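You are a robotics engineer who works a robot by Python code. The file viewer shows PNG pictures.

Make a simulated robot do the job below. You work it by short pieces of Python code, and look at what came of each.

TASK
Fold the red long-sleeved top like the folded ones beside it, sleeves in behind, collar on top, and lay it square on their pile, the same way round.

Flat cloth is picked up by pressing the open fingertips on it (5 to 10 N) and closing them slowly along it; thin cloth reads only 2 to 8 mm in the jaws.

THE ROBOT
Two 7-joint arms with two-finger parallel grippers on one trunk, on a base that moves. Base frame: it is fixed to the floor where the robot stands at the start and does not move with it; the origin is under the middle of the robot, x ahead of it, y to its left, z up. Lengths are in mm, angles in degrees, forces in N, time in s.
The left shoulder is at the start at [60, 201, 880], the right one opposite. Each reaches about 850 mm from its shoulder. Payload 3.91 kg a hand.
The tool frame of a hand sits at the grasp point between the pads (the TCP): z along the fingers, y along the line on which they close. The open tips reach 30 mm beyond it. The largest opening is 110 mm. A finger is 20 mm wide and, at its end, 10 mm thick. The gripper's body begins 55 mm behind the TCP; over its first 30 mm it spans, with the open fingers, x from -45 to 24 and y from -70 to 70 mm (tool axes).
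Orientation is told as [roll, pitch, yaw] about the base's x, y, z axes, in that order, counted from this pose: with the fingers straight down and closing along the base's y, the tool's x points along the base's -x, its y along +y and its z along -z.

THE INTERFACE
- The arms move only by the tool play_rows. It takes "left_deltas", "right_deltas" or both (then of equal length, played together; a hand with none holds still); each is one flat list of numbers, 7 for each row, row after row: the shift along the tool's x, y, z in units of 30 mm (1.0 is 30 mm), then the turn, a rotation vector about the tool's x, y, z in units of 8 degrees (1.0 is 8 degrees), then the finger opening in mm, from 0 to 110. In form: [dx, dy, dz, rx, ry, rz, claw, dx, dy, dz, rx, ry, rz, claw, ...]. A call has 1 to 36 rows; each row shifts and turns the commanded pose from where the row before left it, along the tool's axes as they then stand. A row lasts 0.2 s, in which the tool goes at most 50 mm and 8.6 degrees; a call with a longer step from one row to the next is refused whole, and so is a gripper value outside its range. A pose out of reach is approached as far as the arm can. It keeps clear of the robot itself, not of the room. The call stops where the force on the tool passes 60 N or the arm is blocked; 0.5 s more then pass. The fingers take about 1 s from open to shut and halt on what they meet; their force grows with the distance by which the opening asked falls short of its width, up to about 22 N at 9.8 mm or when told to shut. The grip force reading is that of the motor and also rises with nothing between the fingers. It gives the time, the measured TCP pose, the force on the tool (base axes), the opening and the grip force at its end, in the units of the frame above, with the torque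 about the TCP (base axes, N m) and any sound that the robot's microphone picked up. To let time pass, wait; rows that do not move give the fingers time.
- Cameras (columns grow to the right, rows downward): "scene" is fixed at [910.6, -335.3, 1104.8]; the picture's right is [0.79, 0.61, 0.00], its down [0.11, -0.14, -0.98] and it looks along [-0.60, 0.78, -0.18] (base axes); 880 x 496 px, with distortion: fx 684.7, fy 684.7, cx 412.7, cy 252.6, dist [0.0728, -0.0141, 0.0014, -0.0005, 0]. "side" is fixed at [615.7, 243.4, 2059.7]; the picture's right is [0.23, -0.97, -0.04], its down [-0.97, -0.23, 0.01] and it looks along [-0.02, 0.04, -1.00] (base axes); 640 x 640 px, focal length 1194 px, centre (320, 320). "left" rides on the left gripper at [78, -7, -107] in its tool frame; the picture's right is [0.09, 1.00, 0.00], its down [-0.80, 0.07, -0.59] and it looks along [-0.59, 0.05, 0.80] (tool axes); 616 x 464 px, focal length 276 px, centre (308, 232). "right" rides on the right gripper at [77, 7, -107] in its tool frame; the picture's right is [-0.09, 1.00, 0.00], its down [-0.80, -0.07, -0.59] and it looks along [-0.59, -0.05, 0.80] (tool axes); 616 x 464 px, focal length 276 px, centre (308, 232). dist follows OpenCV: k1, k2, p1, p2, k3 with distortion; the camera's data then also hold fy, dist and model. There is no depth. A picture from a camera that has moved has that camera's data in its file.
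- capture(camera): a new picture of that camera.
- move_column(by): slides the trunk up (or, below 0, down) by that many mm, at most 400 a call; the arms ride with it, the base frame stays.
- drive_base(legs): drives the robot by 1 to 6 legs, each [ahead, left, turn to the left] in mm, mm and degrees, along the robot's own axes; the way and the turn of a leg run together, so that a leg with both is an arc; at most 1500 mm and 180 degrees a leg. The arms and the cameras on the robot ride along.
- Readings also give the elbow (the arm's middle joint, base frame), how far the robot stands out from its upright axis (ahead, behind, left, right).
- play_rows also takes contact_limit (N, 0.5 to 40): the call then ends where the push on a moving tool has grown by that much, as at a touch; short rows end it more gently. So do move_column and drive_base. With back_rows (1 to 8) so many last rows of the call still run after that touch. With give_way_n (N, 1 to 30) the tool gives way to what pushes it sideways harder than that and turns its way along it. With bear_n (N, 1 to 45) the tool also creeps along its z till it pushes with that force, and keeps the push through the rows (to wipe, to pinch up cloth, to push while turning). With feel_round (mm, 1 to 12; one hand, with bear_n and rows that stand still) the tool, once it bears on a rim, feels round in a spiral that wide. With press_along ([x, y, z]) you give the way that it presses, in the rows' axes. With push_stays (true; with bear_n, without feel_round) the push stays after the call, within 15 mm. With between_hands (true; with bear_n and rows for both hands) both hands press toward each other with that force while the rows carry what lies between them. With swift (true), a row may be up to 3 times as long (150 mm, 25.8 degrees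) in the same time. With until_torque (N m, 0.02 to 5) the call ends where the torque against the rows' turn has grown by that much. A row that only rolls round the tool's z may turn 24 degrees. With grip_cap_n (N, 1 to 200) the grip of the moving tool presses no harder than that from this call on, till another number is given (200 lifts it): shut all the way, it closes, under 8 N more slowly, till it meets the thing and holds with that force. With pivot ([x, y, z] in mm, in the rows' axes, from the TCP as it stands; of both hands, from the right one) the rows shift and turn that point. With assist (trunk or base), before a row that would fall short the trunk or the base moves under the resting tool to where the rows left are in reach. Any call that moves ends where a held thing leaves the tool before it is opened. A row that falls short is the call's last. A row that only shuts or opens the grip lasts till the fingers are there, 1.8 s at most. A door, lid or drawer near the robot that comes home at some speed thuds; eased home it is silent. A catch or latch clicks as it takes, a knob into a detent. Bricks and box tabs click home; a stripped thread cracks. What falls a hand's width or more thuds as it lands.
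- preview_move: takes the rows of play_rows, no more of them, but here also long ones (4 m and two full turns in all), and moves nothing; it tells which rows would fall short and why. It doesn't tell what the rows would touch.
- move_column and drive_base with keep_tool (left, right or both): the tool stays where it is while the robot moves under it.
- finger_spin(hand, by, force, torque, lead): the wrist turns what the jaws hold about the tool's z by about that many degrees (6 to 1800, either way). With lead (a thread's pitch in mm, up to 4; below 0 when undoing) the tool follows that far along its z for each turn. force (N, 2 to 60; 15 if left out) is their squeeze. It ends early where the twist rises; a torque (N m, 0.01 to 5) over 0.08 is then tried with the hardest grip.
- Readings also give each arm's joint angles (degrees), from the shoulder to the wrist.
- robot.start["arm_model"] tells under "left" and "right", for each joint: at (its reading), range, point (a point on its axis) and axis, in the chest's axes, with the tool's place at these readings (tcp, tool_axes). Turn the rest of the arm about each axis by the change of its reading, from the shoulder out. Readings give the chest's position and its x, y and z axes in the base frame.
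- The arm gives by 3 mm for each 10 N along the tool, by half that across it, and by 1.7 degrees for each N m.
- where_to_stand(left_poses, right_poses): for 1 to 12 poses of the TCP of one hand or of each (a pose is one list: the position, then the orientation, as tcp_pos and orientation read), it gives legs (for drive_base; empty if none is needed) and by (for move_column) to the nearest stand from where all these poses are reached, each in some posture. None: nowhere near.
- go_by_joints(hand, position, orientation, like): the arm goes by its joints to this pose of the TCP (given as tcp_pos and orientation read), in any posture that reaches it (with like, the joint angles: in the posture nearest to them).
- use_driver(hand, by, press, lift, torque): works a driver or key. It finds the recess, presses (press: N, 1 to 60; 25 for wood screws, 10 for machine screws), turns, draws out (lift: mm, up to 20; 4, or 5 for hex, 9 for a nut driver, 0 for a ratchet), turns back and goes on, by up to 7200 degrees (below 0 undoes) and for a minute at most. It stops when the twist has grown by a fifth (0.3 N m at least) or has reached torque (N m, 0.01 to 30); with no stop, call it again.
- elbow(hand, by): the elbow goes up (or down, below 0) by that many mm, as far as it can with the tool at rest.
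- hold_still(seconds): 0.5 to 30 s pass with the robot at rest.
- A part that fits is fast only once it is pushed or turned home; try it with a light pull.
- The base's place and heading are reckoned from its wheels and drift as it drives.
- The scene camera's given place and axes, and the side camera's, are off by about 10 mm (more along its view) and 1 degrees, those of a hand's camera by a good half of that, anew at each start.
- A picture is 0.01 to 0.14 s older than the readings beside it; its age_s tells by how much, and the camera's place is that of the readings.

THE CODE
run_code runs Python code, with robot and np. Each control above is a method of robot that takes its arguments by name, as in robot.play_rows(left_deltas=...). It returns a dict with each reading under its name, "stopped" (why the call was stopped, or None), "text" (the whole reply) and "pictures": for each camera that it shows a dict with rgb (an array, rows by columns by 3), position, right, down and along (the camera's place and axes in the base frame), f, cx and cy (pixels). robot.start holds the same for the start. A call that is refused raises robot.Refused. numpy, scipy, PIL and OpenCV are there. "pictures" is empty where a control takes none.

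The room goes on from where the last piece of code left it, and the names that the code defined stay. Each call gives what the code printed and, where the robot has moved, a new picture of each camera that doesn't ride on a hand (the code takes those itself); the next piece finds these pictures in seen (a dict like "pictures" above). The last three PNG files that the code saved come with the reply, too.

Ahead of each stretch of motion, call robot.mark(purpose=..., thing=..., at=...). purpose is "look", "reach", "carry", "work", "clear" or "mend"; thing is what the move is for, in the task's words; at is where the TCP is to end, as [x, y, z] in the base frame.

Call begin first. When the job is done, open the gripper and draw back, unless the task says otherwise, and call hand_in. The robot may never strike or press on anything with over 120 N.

Request:
begin()

```text
The code runs in /workdir/runs/start0.
time: 0.0
left_tcp_pos: [319.0, 399.8, 1126.7]
left_orientation: [0.0, 0.0, 0.0]
left_force: [0.0, 0.0, 0.0]
left_moment: [0.0, 0.0, 0.0]
left_grip_width: 110.0
left_grip_force: 0.0
left_joint angles: [26.0, -2.1, 18.1, 62.2, -21.3, 115.2, -17.9]
left_elbow: [49.0, 312.0, 1200.0]
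right_tcp_pos: [307.3, 33.9, 1079.1]
right_orientation: [0.0, 0.0, 0.0]
right_force: [0.0, 0.0, 0.0]
right_moment: [0.0, 0.0, 0.0]
right_grip_width: 110.0
right_grip_force: 0.0
right_joint angles: [-34.5, 23.7, 31.9, 71.4, -21.1, 106.2, 63.5]
right_elbow: [172.0, -235.0, 1197.0]
trunk travel left (down, up): [-324.0, 266.0]
robot x, y, heading: [-1.2, -2.6, -0.1]
stands out: [370.0, 290.0, 470.0, 310.0]
chest position: [1.0, 0.7, 880.1]
chest axes: [[1.0, 0.0, -0.0011], [0.0, 1.0, -0.0008], [0.0011, 0.0008, 1.0]]
at 0 s; pictures: scene, side
```

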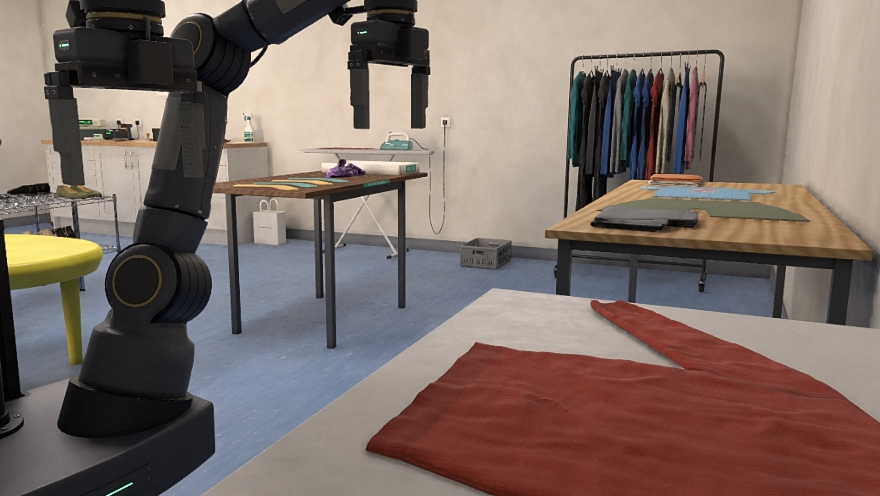

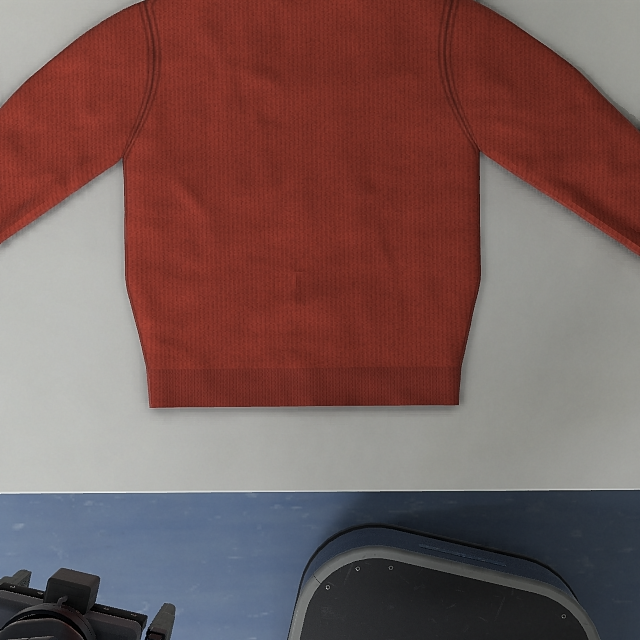

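```python
from PIL import Image
import json
print({k:v for k,v in robot.start.items() if k not in('pictures','text')})
for k,p in robot.start['pictures'].items():
    print(k,{a:b for a,b in p.items() if a!='rgb'})
for c in ['left','right']:
    r=robot.capture(camera=c)
    p=r['pictures'][c]
    print(c,{a:b for a,b in p.items() if a!='rgb'})
    Image.fromarray(p['rgb']).resize((1232,928),Image.LANCZOS).save(c+'.png')
```

```text
{'stopped': None, 'time': 0.0, 'left_tcp_pos': [319.0, 399.8, 1126.7], 'left_orientation': [0.0, 0.0, 0.0], 'left_force': [0.0, 0.0, 0.0], 'left_moment': [0.0, 0.0, 0.0], 'left_grip_width': 110.0, 'left_grip_force': 0.0, 'left_joint angles': [26.0, -2.1, 18.1, 62.2, -21.3, 115.2, -17.9], 'left_elbow': [49.0, 312.0, 1200.0], 'right_tcp_pos': [307.3, 33.9, 1079.1], 'right_orientation': [0.0, 0.0, 0.0], 'right_force': [0.0, 0.0, 0.0], 'right_moment': [0.0, 0.0, 0.0], 'right_grip_width': 110.0, 'right_grip_force': 0.0, 'right_joint angles': [-34.5, 23.7, 31.9, 71.4, -21.1, 106.2, 63.5], 'right_elbow': [172.0, -235.0, 1197.0], 'trunk travel left (down, up)': [-324.0, 266.0], 'robot x, y, heading': [-1.2, -2.6, -0.1], 'stands out': [370.0, 290.0, 470.0, 310.0], 'chest position': [1.0, 0.7, 880.1], 'chest axes': [[1.0, 0.0, -0.0011], [0.0, 1.0, -0.0008], [0.0011, 0.0008, 1.0]], 'arm_model': {'left': {'at': [26.04, -2.09, 18.09, 62.24, -21.31, 115.17, -17.91], 'range': [[-129.0, 129.0], [-84.0, 118.0], [-147.0, 147.0], [2.0, 152.0], [-164.0, 164.0], [-115.0, 115.0], [-172.0, 172.0]], 'point': [[59.2, 145.6, -150.8], [59.0, 200.7, 0.5], [55.6, 233.8, 96.2], [47.6, 311.2, 319.7], [133.5, 338.9, 362.4], [316.0, 397.8, 453.2], [316.2, 397.8, 383.2]], 'axis': [[-0.001, 0.3421, 0.9397], [-0.4387, 0.8442, -0.3079], [0.0337, -0.3269, -0.9445], [-0.1382, 0.9344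, -0.3283], [-0.8602, -0.2776, -0.4278], [-0.3072, 0.9517, 0.0001], [-0.0025, -0.0009, 1.0]], 'slides': [False, False, False, False, False, False, False], 'tcp': [316.5, 398.0, 248.1], 'tool_axes': [[-1.0, 0.0004, -0.0025], [0.0004, 1.0, 0.001], [0.0025, 0.0009, -1.0]]}, 'right': {'at': [-34.52, 23.73, 31.86, 71.39, -21.09, 106.18, 63.46], 'range': [[-129.0, 129.0], [-84.0, 118.0], [-147.0, 147.0], [2.0, 152.0], [-164.0, 164.0], [-115.0, 115.0], [-172.0, 172.0]], 'point': [[59.2, -146.8, -151.0], [59.0, -202.1, 0.1], [92.6, -212.3, 95.3], [170.8, -236.1, 317.3], [213.6, -150.4, 345.4], [304.6, 31.8, 405.0], [304.7, 31.9, 335.0]], 'axis': [[0.001, 0.3437, -0.9391], [-0.5671, 0.7737, 0.2825], [0.3305, -0.1004, 0.9385], [-0.8799, 0.3269, 0.3449], [0.4291, 0.8585, 0.2809], [-0.8944, 0.4472, -0.0006], [0.0016, 0.0019, -1.0]], 'slides': [False, False, False, False, False, False, False], 'tcp': [305.0, 32.1, 199.9], 'tool_axes': [[-1.0, 0.0005, -0.0016], [0.0005, 1.0, 0.0018], [0.0016, 0.0019, -1.0]]}}}
scene {'position': array([ 910.6, -335.3, 1104.8]), 'right': array([0.7908, 0.612 , 0.    ]), 'down': array([ 0.1099, -0.1421, -0.9837]), 'along': array([-0.6021,  0.778 , -0.1796]), 'f': 684.7, 'cx': 412.7, 'cy': 252.6, 'fy': 684.7, 'dist': array([ 0.0728, -0.0141,  0.0014, -0.0005,  0.    ]), 'model': 'radial', 'age_s': 0.108}
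right {'position': array([ 230.2,   40.8, 1187.2]), 'right': array([0.0877, 0.9962, 0.0011]), 'down': array([ 0.8008, -0.0712,  0.5947]), 'along': array([ 0.5925, -0.0512, -0.804 ]), 'f': 276.2, 'cx': 308.0, 'cy': 232.0, 'age_s': 0.028}
left {'position': array([ 241.6,  392.8, 1234.1]), 'right': array([-0.0883,  0.9961, -0.    ]), 'down': array([0.8002, 0.071 , 0.5955]), 'along': array([ 0.5932,  0.0525, -0.8034]), 'f': 276.2, 'cx': 308.0, 'cy': 232.0, 'age_s': 0.023}
side {'position': array([ 615.7,  243.4, 2059.7]), 'right': array([ 0.2303, -0.9722, -0.0419]), 'down': array([-0.9728, -0.2311,  0.0147]), 'along': array([-0.0239,  0.0374, -0.999 ]), 'f': 1194.3, 'cx': 320.0, 'cy': 320.0, 'age_s': 0.087}
left {'position': array([ 241.6,  392.8, 1234.1]), 'right': array([-0.0883,  0.9961, -0.    ]), 'down': array([0.8002, 0.071 , 0.5955]), 'along': array([ 0.5932,  0.0525, -0.8034]), 'f': 276.2, 'cx': 308.0, 'cy': 232.0, 'age_s': 0.023}
right {'position': array([ 230.2,   40.8, 1187.2]), 'right': array([0.0877, 0.9962, 0.0011]), 'down': array([ 0.8008, -0.0712,  0.5947]), 'along': array([ 0.5925, -0.0512, -0.804 ]), 'f': 276.2, 'cx': 308.0, 'cy': 232.0, 'age_s': 0.028}
at 0 s; pictures: left.png, right.png
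```

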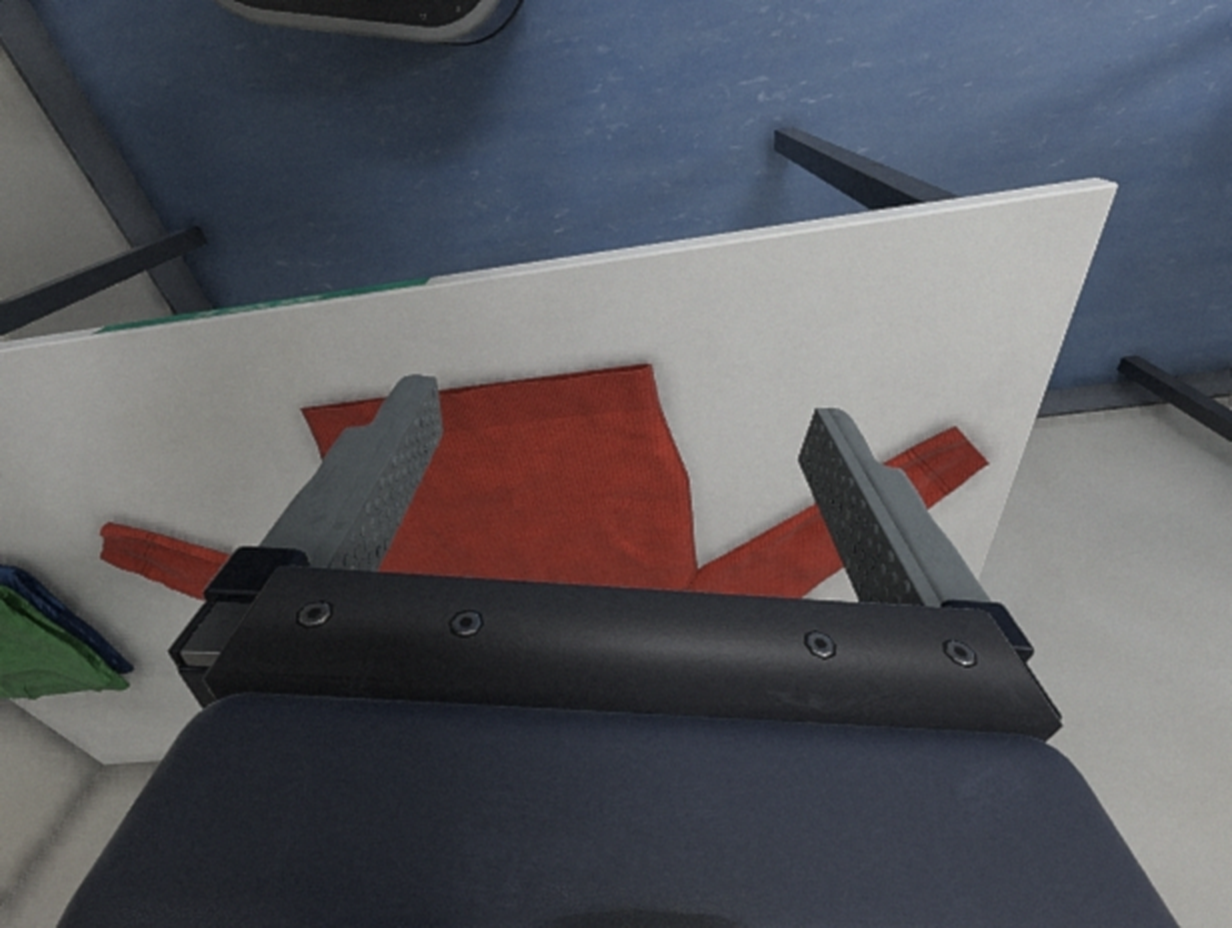

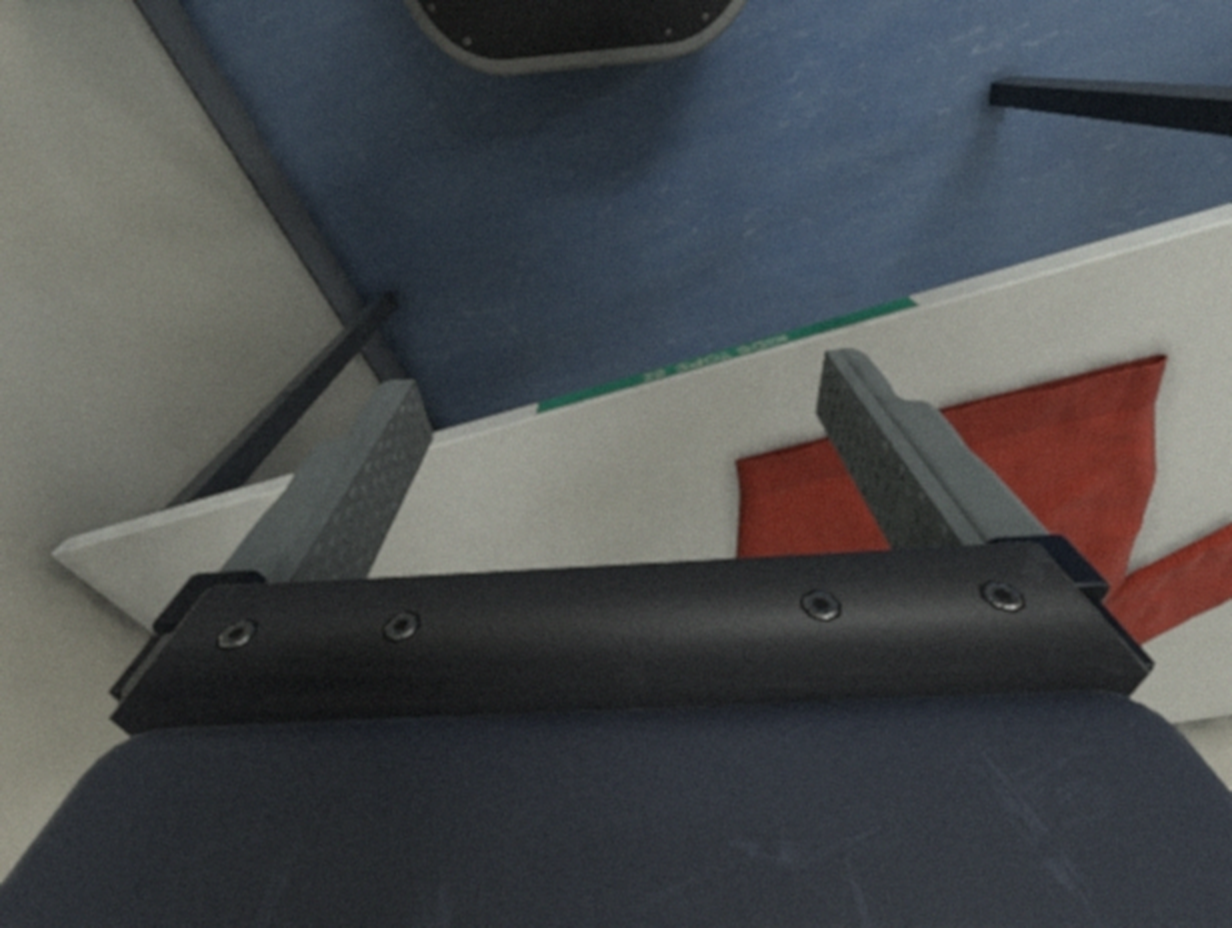

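```python
import cv2
from scipy.spatial.transform import Rotation as Rot
np.set_printoptions(precision=1,suppress=True,linewidth=150)
def ray(p,u,v):
    if 'dist' in p and p['dist'] is not None:
        K=np.array([[p['f'],0,p['cx']],[0,p.get('fy',p['f']),p['cy']],[0,0,1.]])
        x,y=cv2.undistortPoints(np.array([[[u,v]]],float),K,np.array(p['dist'],float))[0,0]
    else:
        x=(u-p['cx'])/p['f'];y=(v-p['cy'])/p['f']
    d=np.array(p['along'])+x*np.array(p['right'])+y*np.array(p['down'])
    return np.array(p['position'],float),d/np.linalg.norm(d)
def onz(p,u,v,z):
    o,d=ray(p,u,v);return o+d*(z-o[2])/d[2]
def proj(p,X):
    X=np.asarray(X,float);d=X-np.array(p['position'])
    z=d@np.array(p['along']);x=d@np.array(p['right'])/z;y=d@np.array(p['down'])/z
    if 'dist' in p and p['dist'] is not None:
        k1,k2,p1,p2,k3=p['dist'];r2=x*x+y*y;f=1+k1*r2+k2*r2**2+k3*r2**3
        x,y=x*f+2*p1*x*y+p2*(r2+2*x*x),y*f+p1*(r2+2*y*y)+2*p2*x*y
    u=p['cx']+p['f']*x;v=p['cy']+p.get('fy',p['f'])*y
    return np.stack([np.where(z>0,u,-1e4),np.where(z>0,v,-1e4)],-1)
def tri(obs):
    A=np.zeros((3,3));b=np.zeros(3)
    for p,u,v in obs:
        o,d=ray(p,u,v);M=np.eye(3)-np.outer(d,d);A+=M;b+=M@o
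    X=np.linalg.solve(A,b)
    return X,[np.round(proj(p,X)-[u,v],1) for p,u,v in obs]
S0=robot.start['pictures']
L0=robot.capture(camera='left')['pictures']['left'];R0=robot.capture(camera='right')['pictures']['right']
print(tri([(S0['side'],149,407),(S0['scene'],476,342),(L0,325.5,182.5),(R0,583,177.5)]))
print(tri([(S0['side'],459,404),(S0['scene'],366,449),(L0,151,204),(R0,368.5,230)]))
print(tri([(L0,325.5,182.5),(R0,583,177.5)]))
print(tri([(L0,151,204),(R0,368.5,230)]))
print(tri([(S0['side'],123,157),(S0['scene'],686,370),(L0,348,285)]))
print(tri([(S0['scene'],492,289),(L0,557,93)]))
```

```text
(array([443.5, 436. , 814.3]), [array([ 4.8, 12.6]), array([12.2,  2.4]), array([-2.4, -1.8]), array([5.3, 0.7])])
(array([521.2, 123.6, 802.5]), [array([ 1.4, 12.4]), array([17.7,  5.9]), array([-5.3, -1. ]), array([1.7, 1. ])])
(array([450.9, 441.8, 801.3]), [array([ 0.1, -1. ]), array([-0.2,  1.1])])
(array([531.3, 123.7, 787.2]), [array([ 0.1, -0.5]), array([0. , 0.5])])
(array([691.3, 524. , 810.7]), [array([ 4., 14.]), array([13.4, -0.8]), array([ 0.9, -0.3])])
(array([278. , 732. , 815.9]), [array([ 3.7, -2.2]), array([-2.8, -5.1])])
at 0 s; pictures: none, as the robot has not moved
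```

```python
from PIL import ImageDraw
def ortho(p,z,xr=(200,1300),yr=(-900,1000),s=0.6,grid=100,T=None):
    # image up=+x, left=+y
    H=int((xr[1]-xr[0])*s);W=int((yr[1]-yr[0])*s)
    xs=xr[1]-(np.arange(H)+.5)/s;ys=yr[1]-(np.arange(W)+.5)/s
    X,Y=np.meshgrid(xs,ys,indexing='ij')
    P=np.stack([X,Y,np.full_like(X,z)],-1)
    if T is not None: P=T(P)
    uv=proj(p,P).astype(np.float32)
    im=cv2.remap(p['rgb'],uv[...,0],uv[...,1],cv2.INTER_CUBIC)
    im=Image.fromarray(im)
    if grid:
        d=ImageDraw.Draw(im,'RGBA')
        for x in range(int(np.ceil(xr[0]/grid))*grid,int(xr[1])+1,grid):
            v=(xr[1]-x)*s;d.line([(0,v),(W,v)],fill=(255,255,0,70));d.text((2,v),str(x),fill=(0,255,255,255))
        for y in range(int(np.ceil(yr[0]/grid))*grid,int(yr[1])+1,grid):
            u=(yr[1]-y)*s;d.line([(u,0),(u,H)],fill=(255,255,0,70));d.text((u+2,2),str(y),fill=(0,255,255,255))
    return im
ortho(L0,800).save('a.png');ortho(S0['side'],800).save('b.png');ortho(S0['scene'],800).save('c.png')
```

```text
at 0 s; pictures: a.png, b.png, c.png
```

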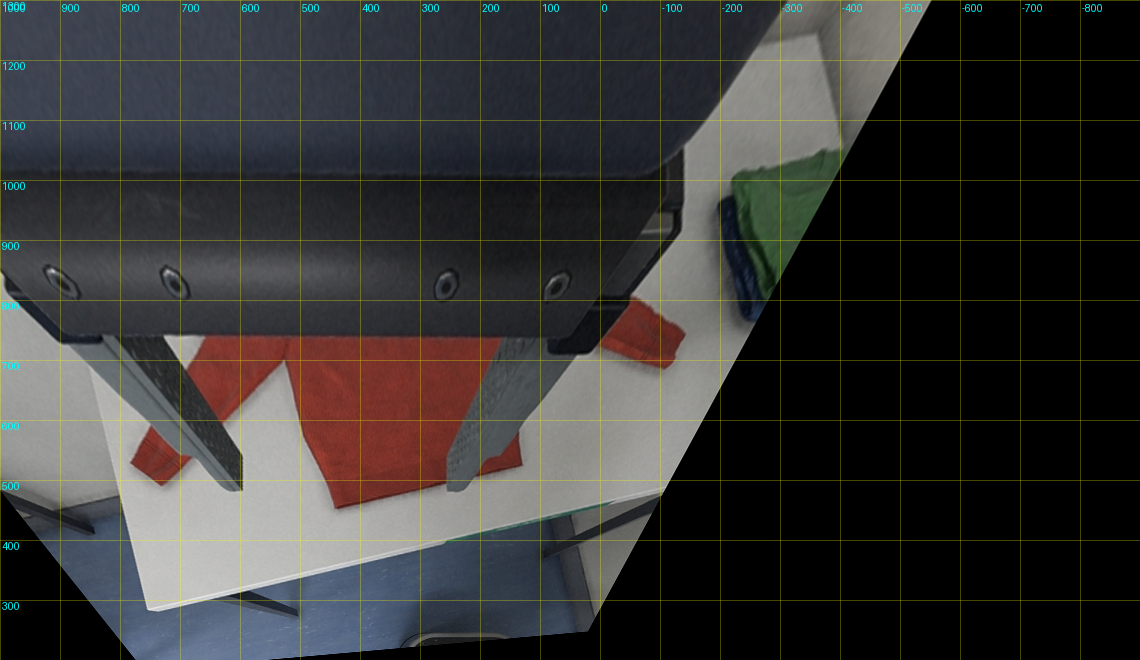

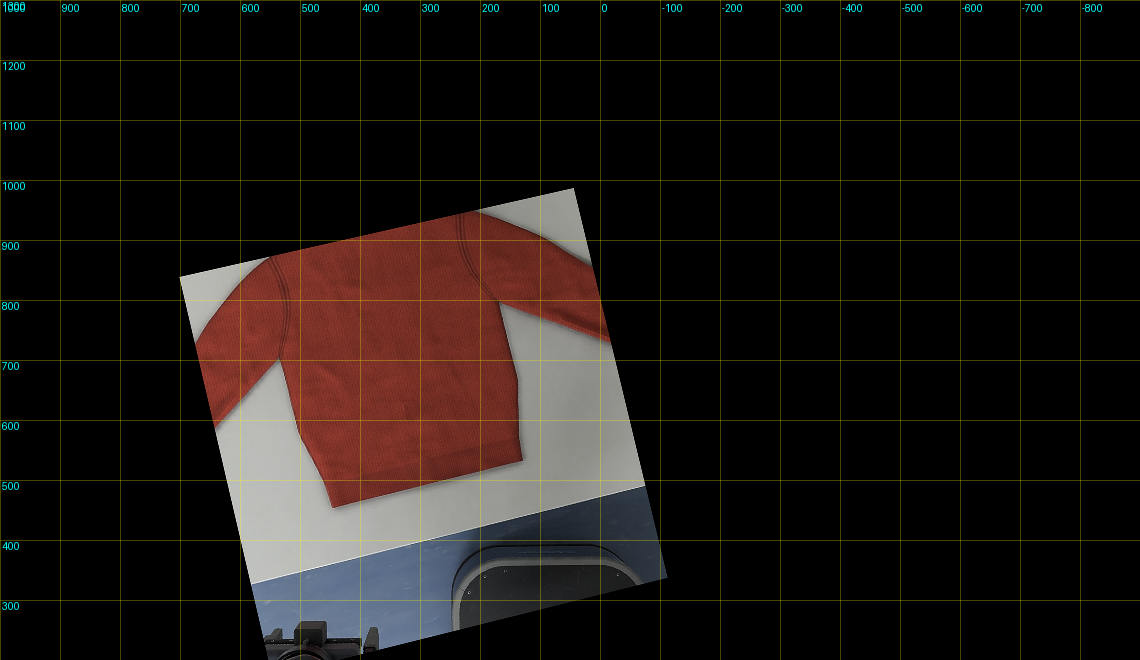

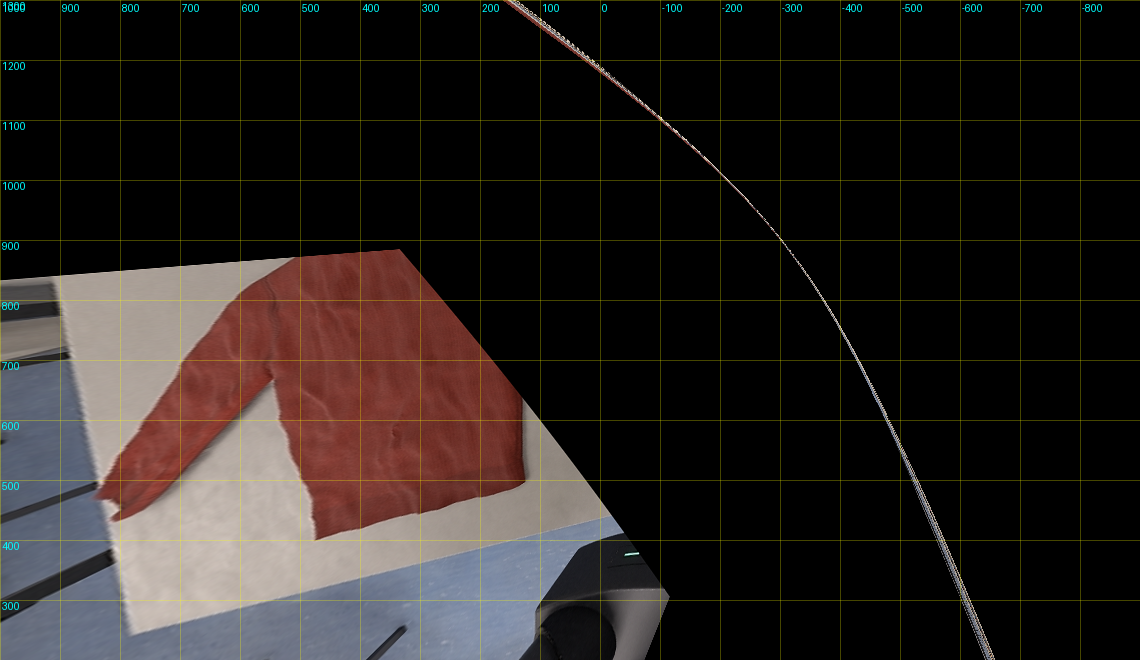

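```python
ZT=800.
e1=onz(S0['side'],5,492,ZT);e2=onz(S0['side'],635,492,ZT);print('edge side',e1,e2,np.degrees(np.arctan2((e2-e1)[0],-(e2-e1)[1])))
e1=onz(L0,557,93,ZT);e2=onz(L0,0,176,ZT);print('edge L',e1,e2,np.degrees(np.arctan2((e2-e1)[0],-(e2-e1)[1])))
e1=onz(R0,615,108,ZT);e2=onz(R0,27,277,ZT);print('edge R',e1,e2,np.degrees(np.arctan2((e2-e1)[0],-(e2-e1)[1])))
TH=13.7;O=np.array([493,286,0.])
RT=Rot.from_euler('z',TH,degrees=True).as_matrix()
def W(P): return np.asarray(P,float)@RT.T+O
def Tb(P): return (np.asarray(P,float)-O)@RT
print('leg FL',Tb(onz(L0,389,69,0)),Tb(onz(R0,496,47,0)))
print('leg FR',Tb(onz(L0,101,118,0)),Tb(onz(R0,197,149,0)))
print('wall floor',[Tb(onz(R0,u/2,v/2,0)) for u,v in[(165,0),(410,375)]],[Tb(onz(L0,u/2,v/2,0)) for u,v in[(20,0),(215,305)]])
print('table corners',Tb(onz(L0,557,93,ZT)),Tb(onz(R0,27,277,ZT)),Tb(onz(L0,52,382,ZT)))
print('j1 left in scene',proj(S0['scene'],[60,146,729]),proj(S0['scene'],[60,201,880]))
for z in (680,700,720,740): print(z,onz(S0['scene'],213,403,z),onz(S0['scene'],60,478,z))
for z in (0,100,200,300): print('base',z,onz(R0,290,36,z),onz(L0,200,21,z))
Image.fromarray(S0['scene']['rgb'][200:,:300]).resize((1200,1184),Image.LANCZOS).point(lambda v:min(255,int(255*(v/255)**0.6))).save('a.png')
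```

```text
edge side [328.5 576.3 800. ] [486.6 -71.9 800. ] 13.708569924945277
edge L [285.2 752.8 800. ] [ 490.3 -111.1  800. ] 13.352859839588838
edge R [349.8 434.6 800. ] [ 576.7 -547.6  800. ] 13.005460998706802
leg FL [-43.6 453.5   0. ] [-44.4 444.4   0. ]
leg FR [ -44.4 -755.     0. ] [ -65.  -771.2    0. ]
wall floor [array([-621. , -854.8,    0. ]), array([ 110.1, -837.4,    0. ])] [array([-446.5, -835.4,    0. ]), array([  99. , -814.7,    0. ])]
table corners [-91.3 502.7 800. ] [-116.1 -829.7  800. ] [ 577.8 -805.6  800. ]
j1 left in scene [137.1 404.2] [167.1 289.4]
680 [ 39.6 280.8 680. ] [ 83.2  29.6 680. ]
700 [ 80.6 251.8 700. ] [122.1  12.4 700. ]
720 [121.6 222.8 720. ] [161.1  -4.8 720. ]
740 [162.6 193.8 740. ] [200.1 -21.9 740. ]
base 0 [248.1 -22.7   0. ] [257.7   9.1   0. ]
base 100 [246.6 -17.4 100. ] [256.4  40.2 100. ]
base 200 [245.1 -12.  200. ] [255.1  71.3 200. ]
base 300 [243.6  -6.7 300. ] [253.8 102.4 300. ]
at 0 s; pictures: a.png
```

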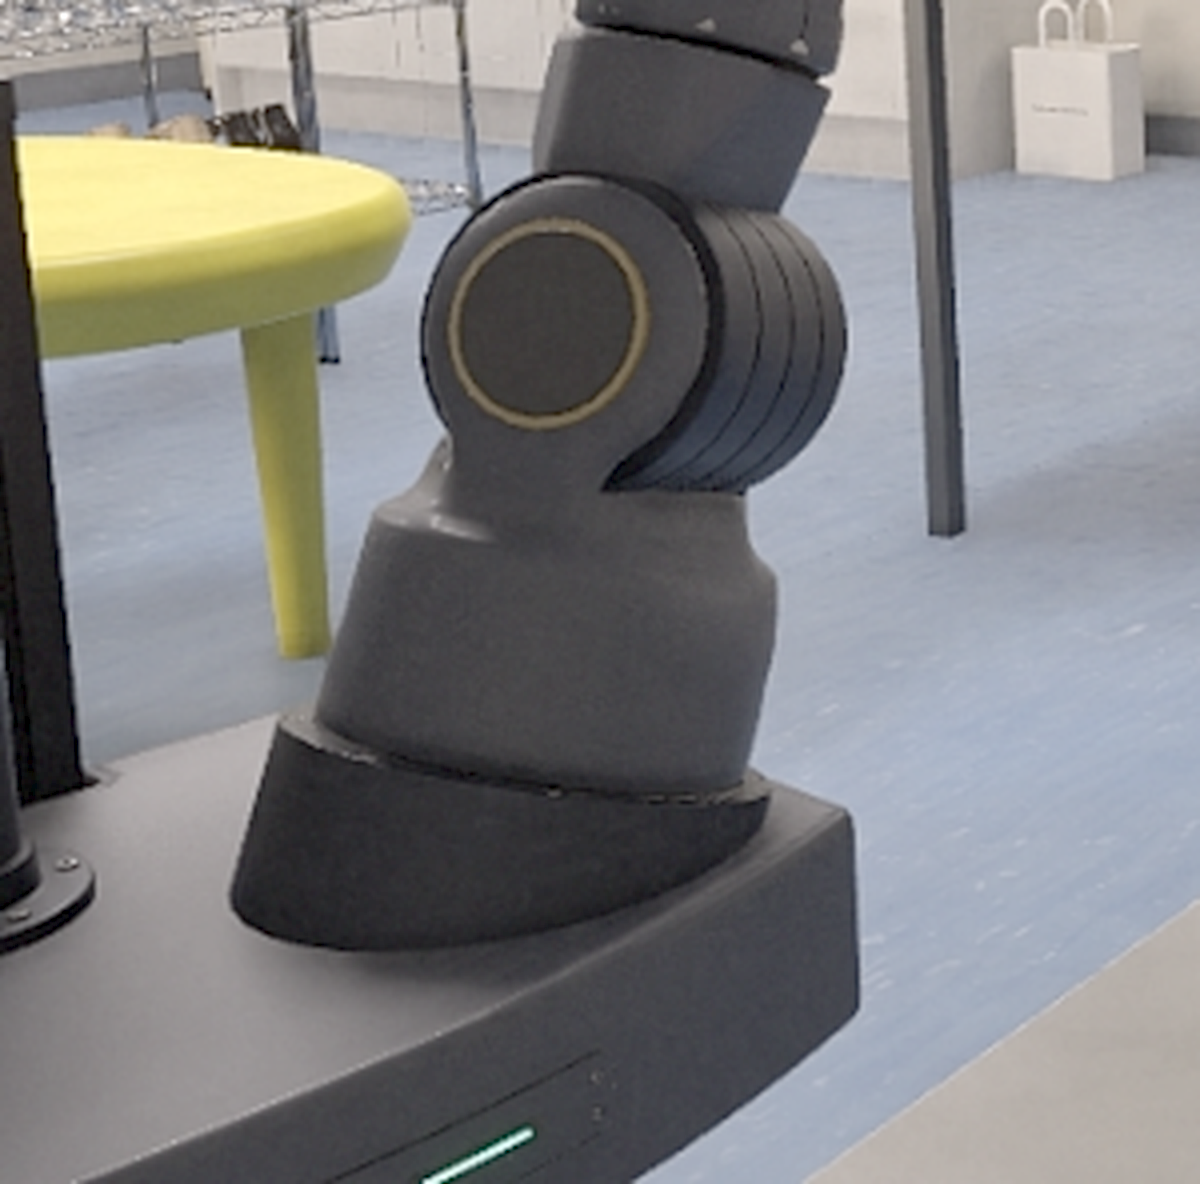

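```python
from scipy.spatial.transform import Slerp
from scipy.interpolate import CubicSpline, PchipInterpolator
RZ0=Rot.from_matrix(np.diag([-1.,1,-1]))
RTr=Rot.from_euler('z',TH,degrees=True)
last=dict(robot.start)
def upd(r):
    for k,v in r.items():
        if k not in('pictures','text'): last[k]=v
    return r
def ori(yaw=0,tilt=0,roll=0):
    # table-frame orientation: tilt>0 fingers point forward (about the closing axis)
    return Rot.from_euler('z',yaw,degrees=True)*Rot.from_euler('y',-tilt,degrees=True)*Rot.from_euler('x',roll,degrees=True)*RZ0
def pose(h):
    R=Rot.from_euler('xyz',last[h+'_orientation'],degrees=True)*RZ0
    return Tb(last[h+'_tcp_pos']),RTr.inv()*R
def ytr(R):
    a=(R*RZ0.inv()).as_euler('ZYX',degrees=True);return np.array([a[0],-a[1],a[2]])
def base():
    x,y,h=last['robot x, y, heading'];p=Tb([x,y,0]);return np.array([p[0],p[1],h-TH])
def st():
    for h in('left','right'):
        p,R=pose(h);print(h,p,ytr(R),'F',np.array(last[h+'_force'])@RT,'w',last[h+'_grip_width'],'g',last[h+'_grip_force'],'elb',Tb(last[h+'_elbow']),'q',np.array(last[h+'_joint angles']))
    print('base',base(),'chest z',last['chest position'][2],'t',last['time'],'stopped',last.get('stopped'))
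def leg_to(U,V,hd):
    b=base();th=np.radians(hd-b[2]);c,s=np.cos(np.radians(b[2])),np.sin(np.radians(b[2]))
    d=np.array([[c,s],[-s,c]])@np.array([U-b[0],V-b[1]])
    M=np.eye(2) if abs(th)<1e-6 else np.array([[np.sin(th),-(1-np.cos(th))],[1-np.cos(th),np.sin(th)]])/th
    a=np.linalg.solve(M,d);return [float(a[0]),float(a[1]),float(np.degrees(th))]
def cap(c):
    r=robot.capture(camera=c);return r['pictures'][c]
def orthoT(p,z=800,ur=(-150,620),vr=(-850,550),s=0.85,grid=100): return ortho(p,z,ur,vr,s,grid,T=W)
def up(p,k=2): 
    im=Image.fromarray(p['rgb']);return im.resize((im.width*k,im.height*k),Image.LANCZOS)
print(base(),leg_to(-305,0,0))
robot.mark(purpose='reach',thing='red long-sleeved top',at=[float(v) for v in W([2,34,1079])])
r=upd(robot.drive_base(legs=[leg_to(-305,0,0)]));print(r['text']);st()
```

```text
[-548.5 -163.3  -13.8] [222.64171599140775, 191.8763242491007, 13.799999999999999]
time: 2.4
left_tcp_pos: [407.7, 684.7, 1126.7]
left_orientation: [-0.1, 0.1, 14.4]
left_force: [-0.1, -0.2, 0.0]
left_moment: [0.03, -0.02, 0.0]
left_grip_width: 110.0
left_grip_force: 0.0
left_joint angles: [26.0, -2.0, 18.1, 62.1, -21.3, 115.3, -17.9]
left_elbow: [168.0, 533.0, 1199.0]
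right_tcp_pos: [487.1, 327.2, 1079.2]
right_orientation: [-0.1, 0.1, 14.4]
right_force: [0.1, 0.1, 0.0]
right_moment: [-0.01, 0.01, 0.0]
right_grip_width: 110.0
right_grip_force: 0.0
right_joint angles: [-34.5, 23.8, 31.8, 71.3, -21.1, 106.3, 63.5]
right_elbow: [423.0, 33.0, 1197.0]
trunk travel left (down, up): [-324.0, 266.0]
robot x, y, heading: [193.5, 214.9, 14.2]
stands out: [370.0, 290.0, 470.0, 310.0]
chest position: [198.8, 218.8, 880.1]
chest axes: [[0.9685, 0.249, -0.0012], [-0.249, 0.9685, -0.0009], [0.001, 0.0012, 1.0]]
left [  11.6  407.6 1126.7] [ 0.7 -0.1 -0.1] F [-0.1 -0.2  0. ] w 110.0 g 0.0 elb [-257.3  316.9 1199. ] q [ 26.   -2.   18.1  62.1 -21.3 115.3 -17.9]
right [   4.    41.4 1079.2] [ 0.7 -0.1 -0.1] F [0.1 0.1 0. ] w 110.0 g 0.0 elb [-127.9 -229.2 1197. ] q [-34.5  23.8  31.8  71.3 -21.1 106.3  63.5]
base [-307.8    1.9    0.5] chest z 880.1 t 2.4 stopped None
at 2 s; pictures: scene, side
```

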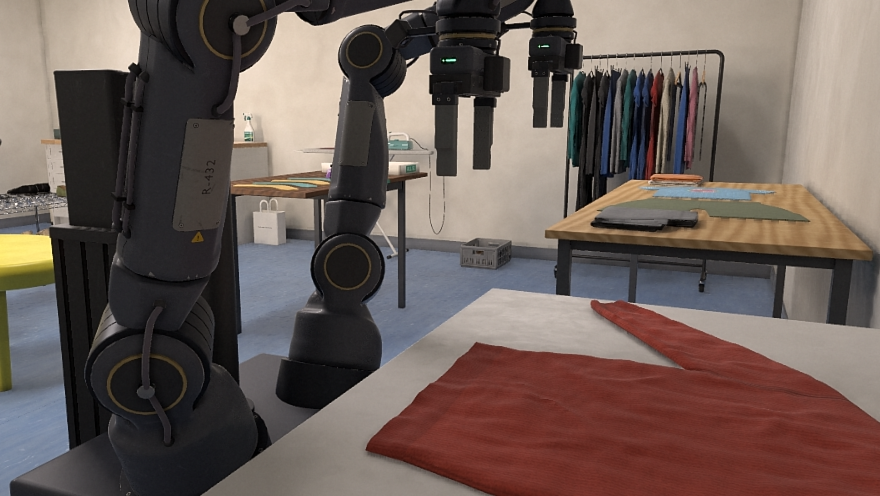

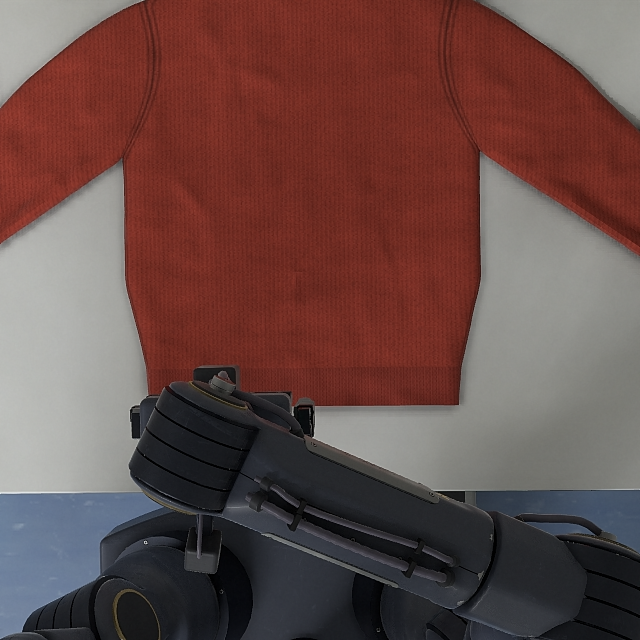

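```python
def dense(p0,R0_,g0,wps,n=400,smooth=True):
    P=[np.array(p0,float)]+[np.array(w[0],float) for w in wps]
    Rs=[R0_]
    for w in wps: Rs.append(w[1] if len(w)>1 and w[1] is not None else Rs[-1])
    G=[g0]
    for w in wps: G.append(w[2] if len(w)>2 and w[2] is not None else G[-1])
    seg=[max(np.linalg.norm(P[i+1]-P[i]),np.degrees((Rs[i].inv()*Rs[i+1]).magnitude())*5.5,1e-3) for i in range(len(wps))]
    s=np.r_[0,np.cumsum(seg)];s=s/s[-1]
    f=PchipInterpolator(s,np.array(P)) if smooth and len(P)>2 else (lambda t:np.stack([np.interp(t,s,np.array(P)[:,k]) for k in range(3)],-1))
    sl=Slerp(s,Rot.concatenate(Rs))
    return lambda t:(f(np.clip(t,0,1)),sl(np.clip(t,0,1)),np.interp(t,s,G))
def torows(p0,R0_,P,Rs,G):
    rows=[];p=np.array(p0,float);R=R0_
    for q,Q,g in zip(P,Rs,G):
        d=R.inv().apply(q-p);w=np.degrees((R.inv()*Q).as_rotvec())
        rows.append([*(d/30),*(w/8),float(np.clip(g,0,110))]);p=np.array(q,float);R=Q
    return np.array(rows)
grip={'left':110.,'right':110.}
def ease(n):
    if n<4: return np.arange(1,n+1)/n
    w=np.ones(n);w[0]=w[-1]=.5
    if n>7: w[1]=w[-2]=.85;w[0]=w[-1]=.4
    return np.cumsum(w)/w.sum()
def plan(left=None,right=None,step=42,rstep=7.5,nmin=1,smooth=True,start=None):
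    fs={}
    for h,w in(('left',left),('right',right)):
        if w is not None:
            p,R=pose(h) if start is None or h not in start else start[h]
            fs[h]=(p,R,dense(p,R,grip[h],w,smooth=smooth))
    for n in range(nmin,200):
        out={};ok=True
        for h,(p,R,f) in fs.items():
            P,Rs,G=f(ease(n));rows=torows(p,R,P,Rs,G);out[h]=rows
            if np.linalg.norm(rows[:,:3],axis=1).max()*30>step or np.linalg.norm(rows[:,3:6],axis=1).max()*8>rstep: ok=False
        if ok: return out
def args(pl,a=0,b=None): return {h+'_deltas':[round(float(v),5) for v in r[a:b].ravel()] for h,r in pl.items()}
def prev(pl):
    r=robot.preview_move(**args(pl,0,36));print(len(next(iter(pl.values()))),'rows:',r['text']);return r
def play(pl,verbose=True,**kw):
    n=len(next(iter(pl.values())))
    for a in range(0,n,36):
        r=upd(robot.play_rows(**args(pl,a,a+36),**kw))
        for h in pl: grip[h]=float(pl[h][min(a+35,n-1),6])
        if r['stopped']: print('STOPPED',r['stopped']);break
    extra=[l for l in r['text'].split('\n') if not any(l.startswith(k) for k in('time','left_','right_','trunk travel','robot x','stands out','chest'))]
    if extra: print(extra)
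    if verbose: st()
    return r
def mark(purpose,thing,P): robot.mark(purpose=purpose,thing=thing,at=[round(float(v),1) for v in W(P)])
A=[130,-110,1110]
pl=plan(right=[(A,ori(-5,30))]);prev(pl)
mark('look','collar of the red top',A)
r=play(pl);print(r['pictures'].keys())
R1=cap('right');up(R1).rotate(180).save('a.png');orthoT(R1).save('b.png')
```

```text
6 rows: every row is in reach
["right joints allow a turn about the tool's z of: [130.0, -220.0]"]
left [  11.2  406.8 1127.1] [ 0.7  0.  -0.1] F [ 0.1 -0.2  0. ] w 110.0 g 0.0 elb [-257.3  316.9 1199. ] q [ 26.   -2.   18.1  62.1 -21.3 115.3 -17.9]
right [ 129.2 -111.  1110.3] [-5.2 30.1  0.2] F [-0.2 -0.1  0.5] w 110.0 g 0.1 elb [-200.5 -299.  1200. ] q [-19.8   6.9  23.2  80.6 -39.   84.7  43.9]
base [-307.8    1.9    0.5] chest z 880.1 t 4.5 stopped None
dict_keys([])
at 5 s; pictures: scene, side, a.png, b.png
```

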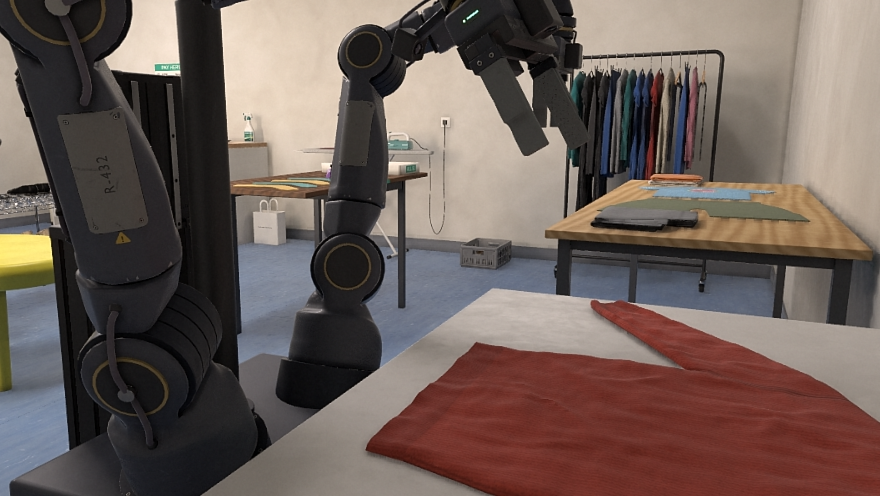

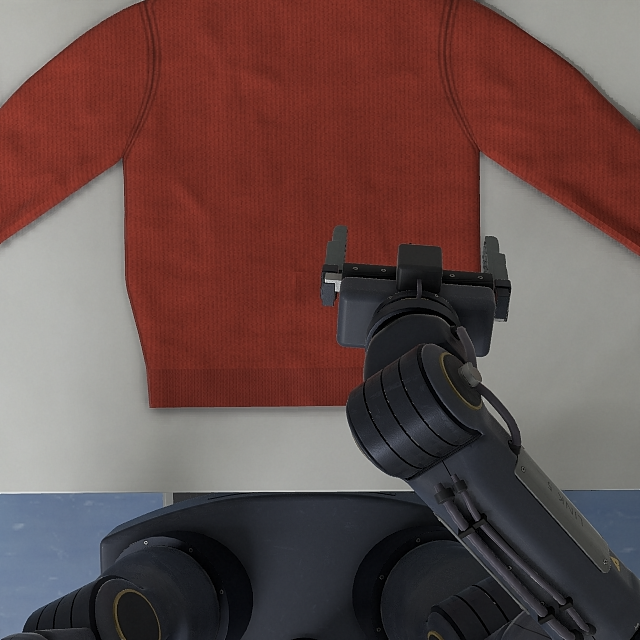

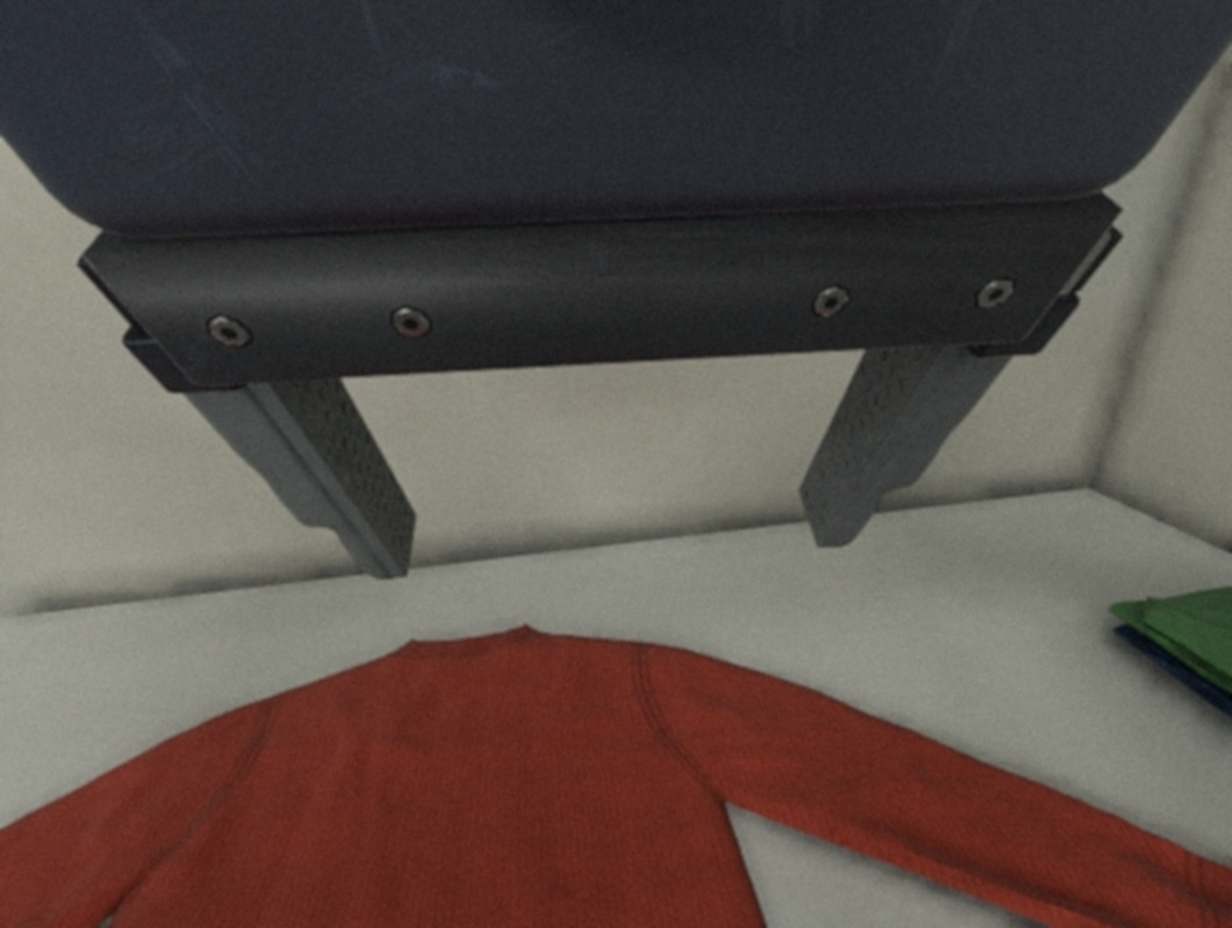

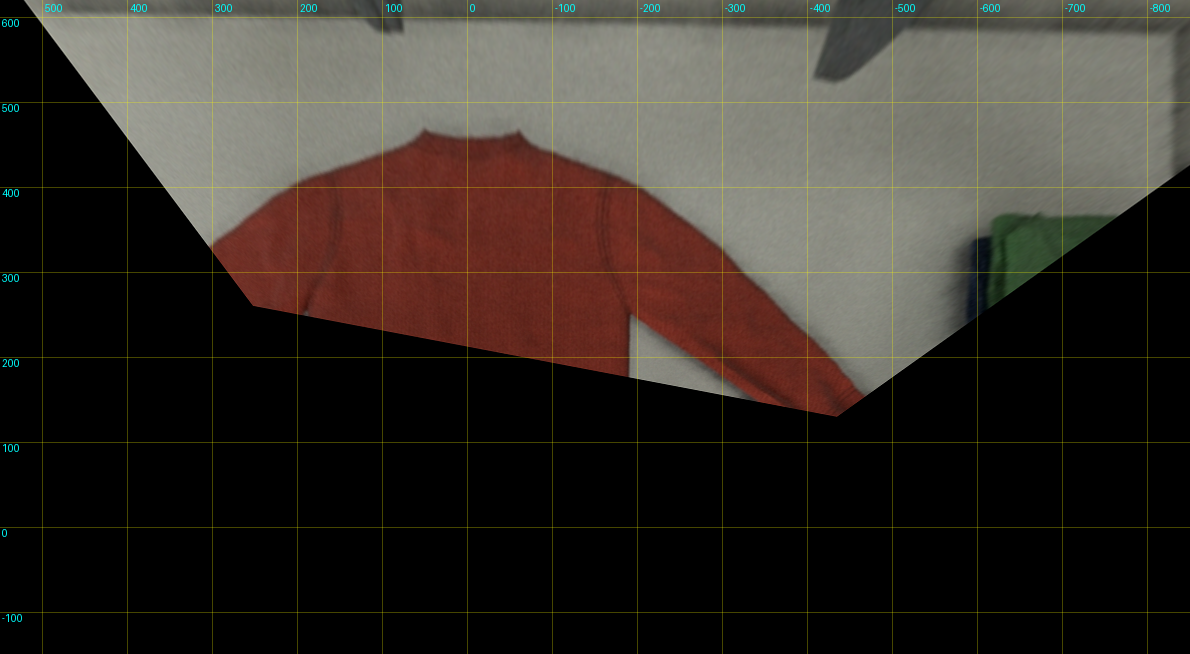

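```python
B=[185,-550,1030]
pl=plan(right=[(B,ori(-58,22))]);prev(pl)
mark('look','pile of folded tops',B)
r=play(pl)
R2=cap('right');up(R2).rotate(180).save('a.png');orthoT(R2,z=835,ur=(50,450),vr=(-880,-480),s=2.2,grid=50).save('b.png')
```

```text
13 rows: every row is in reach
["right joints allow a turn about the tool's z of: [150.0, -210.0]"]
left [  11.   406.1 1127.4] [ 0.7 -0.   0. ] F [ 0.2  0.  -0.1] w 110.0 g 0.1 elb [-257.5  316.  1200. ] q [ 26.   -2.1  18.1  62.2 -21.3 115.3 -17.9]
right [ 184.8 -550.6 1030.4] [-57.9  21.9   0.1] F [0.1 0.1 0.2] w 110.0 g 0.1 elb [-126.8 -338.6 1166. ] q [ 18.1  20.3  -8.   50.4 -26.1  81.   29.1]
base [-307.8    1.9    0.5] chest z 880.1 t 7.7 stopped None
at 8 s; pictures: scene, side, a.png, b.png
```

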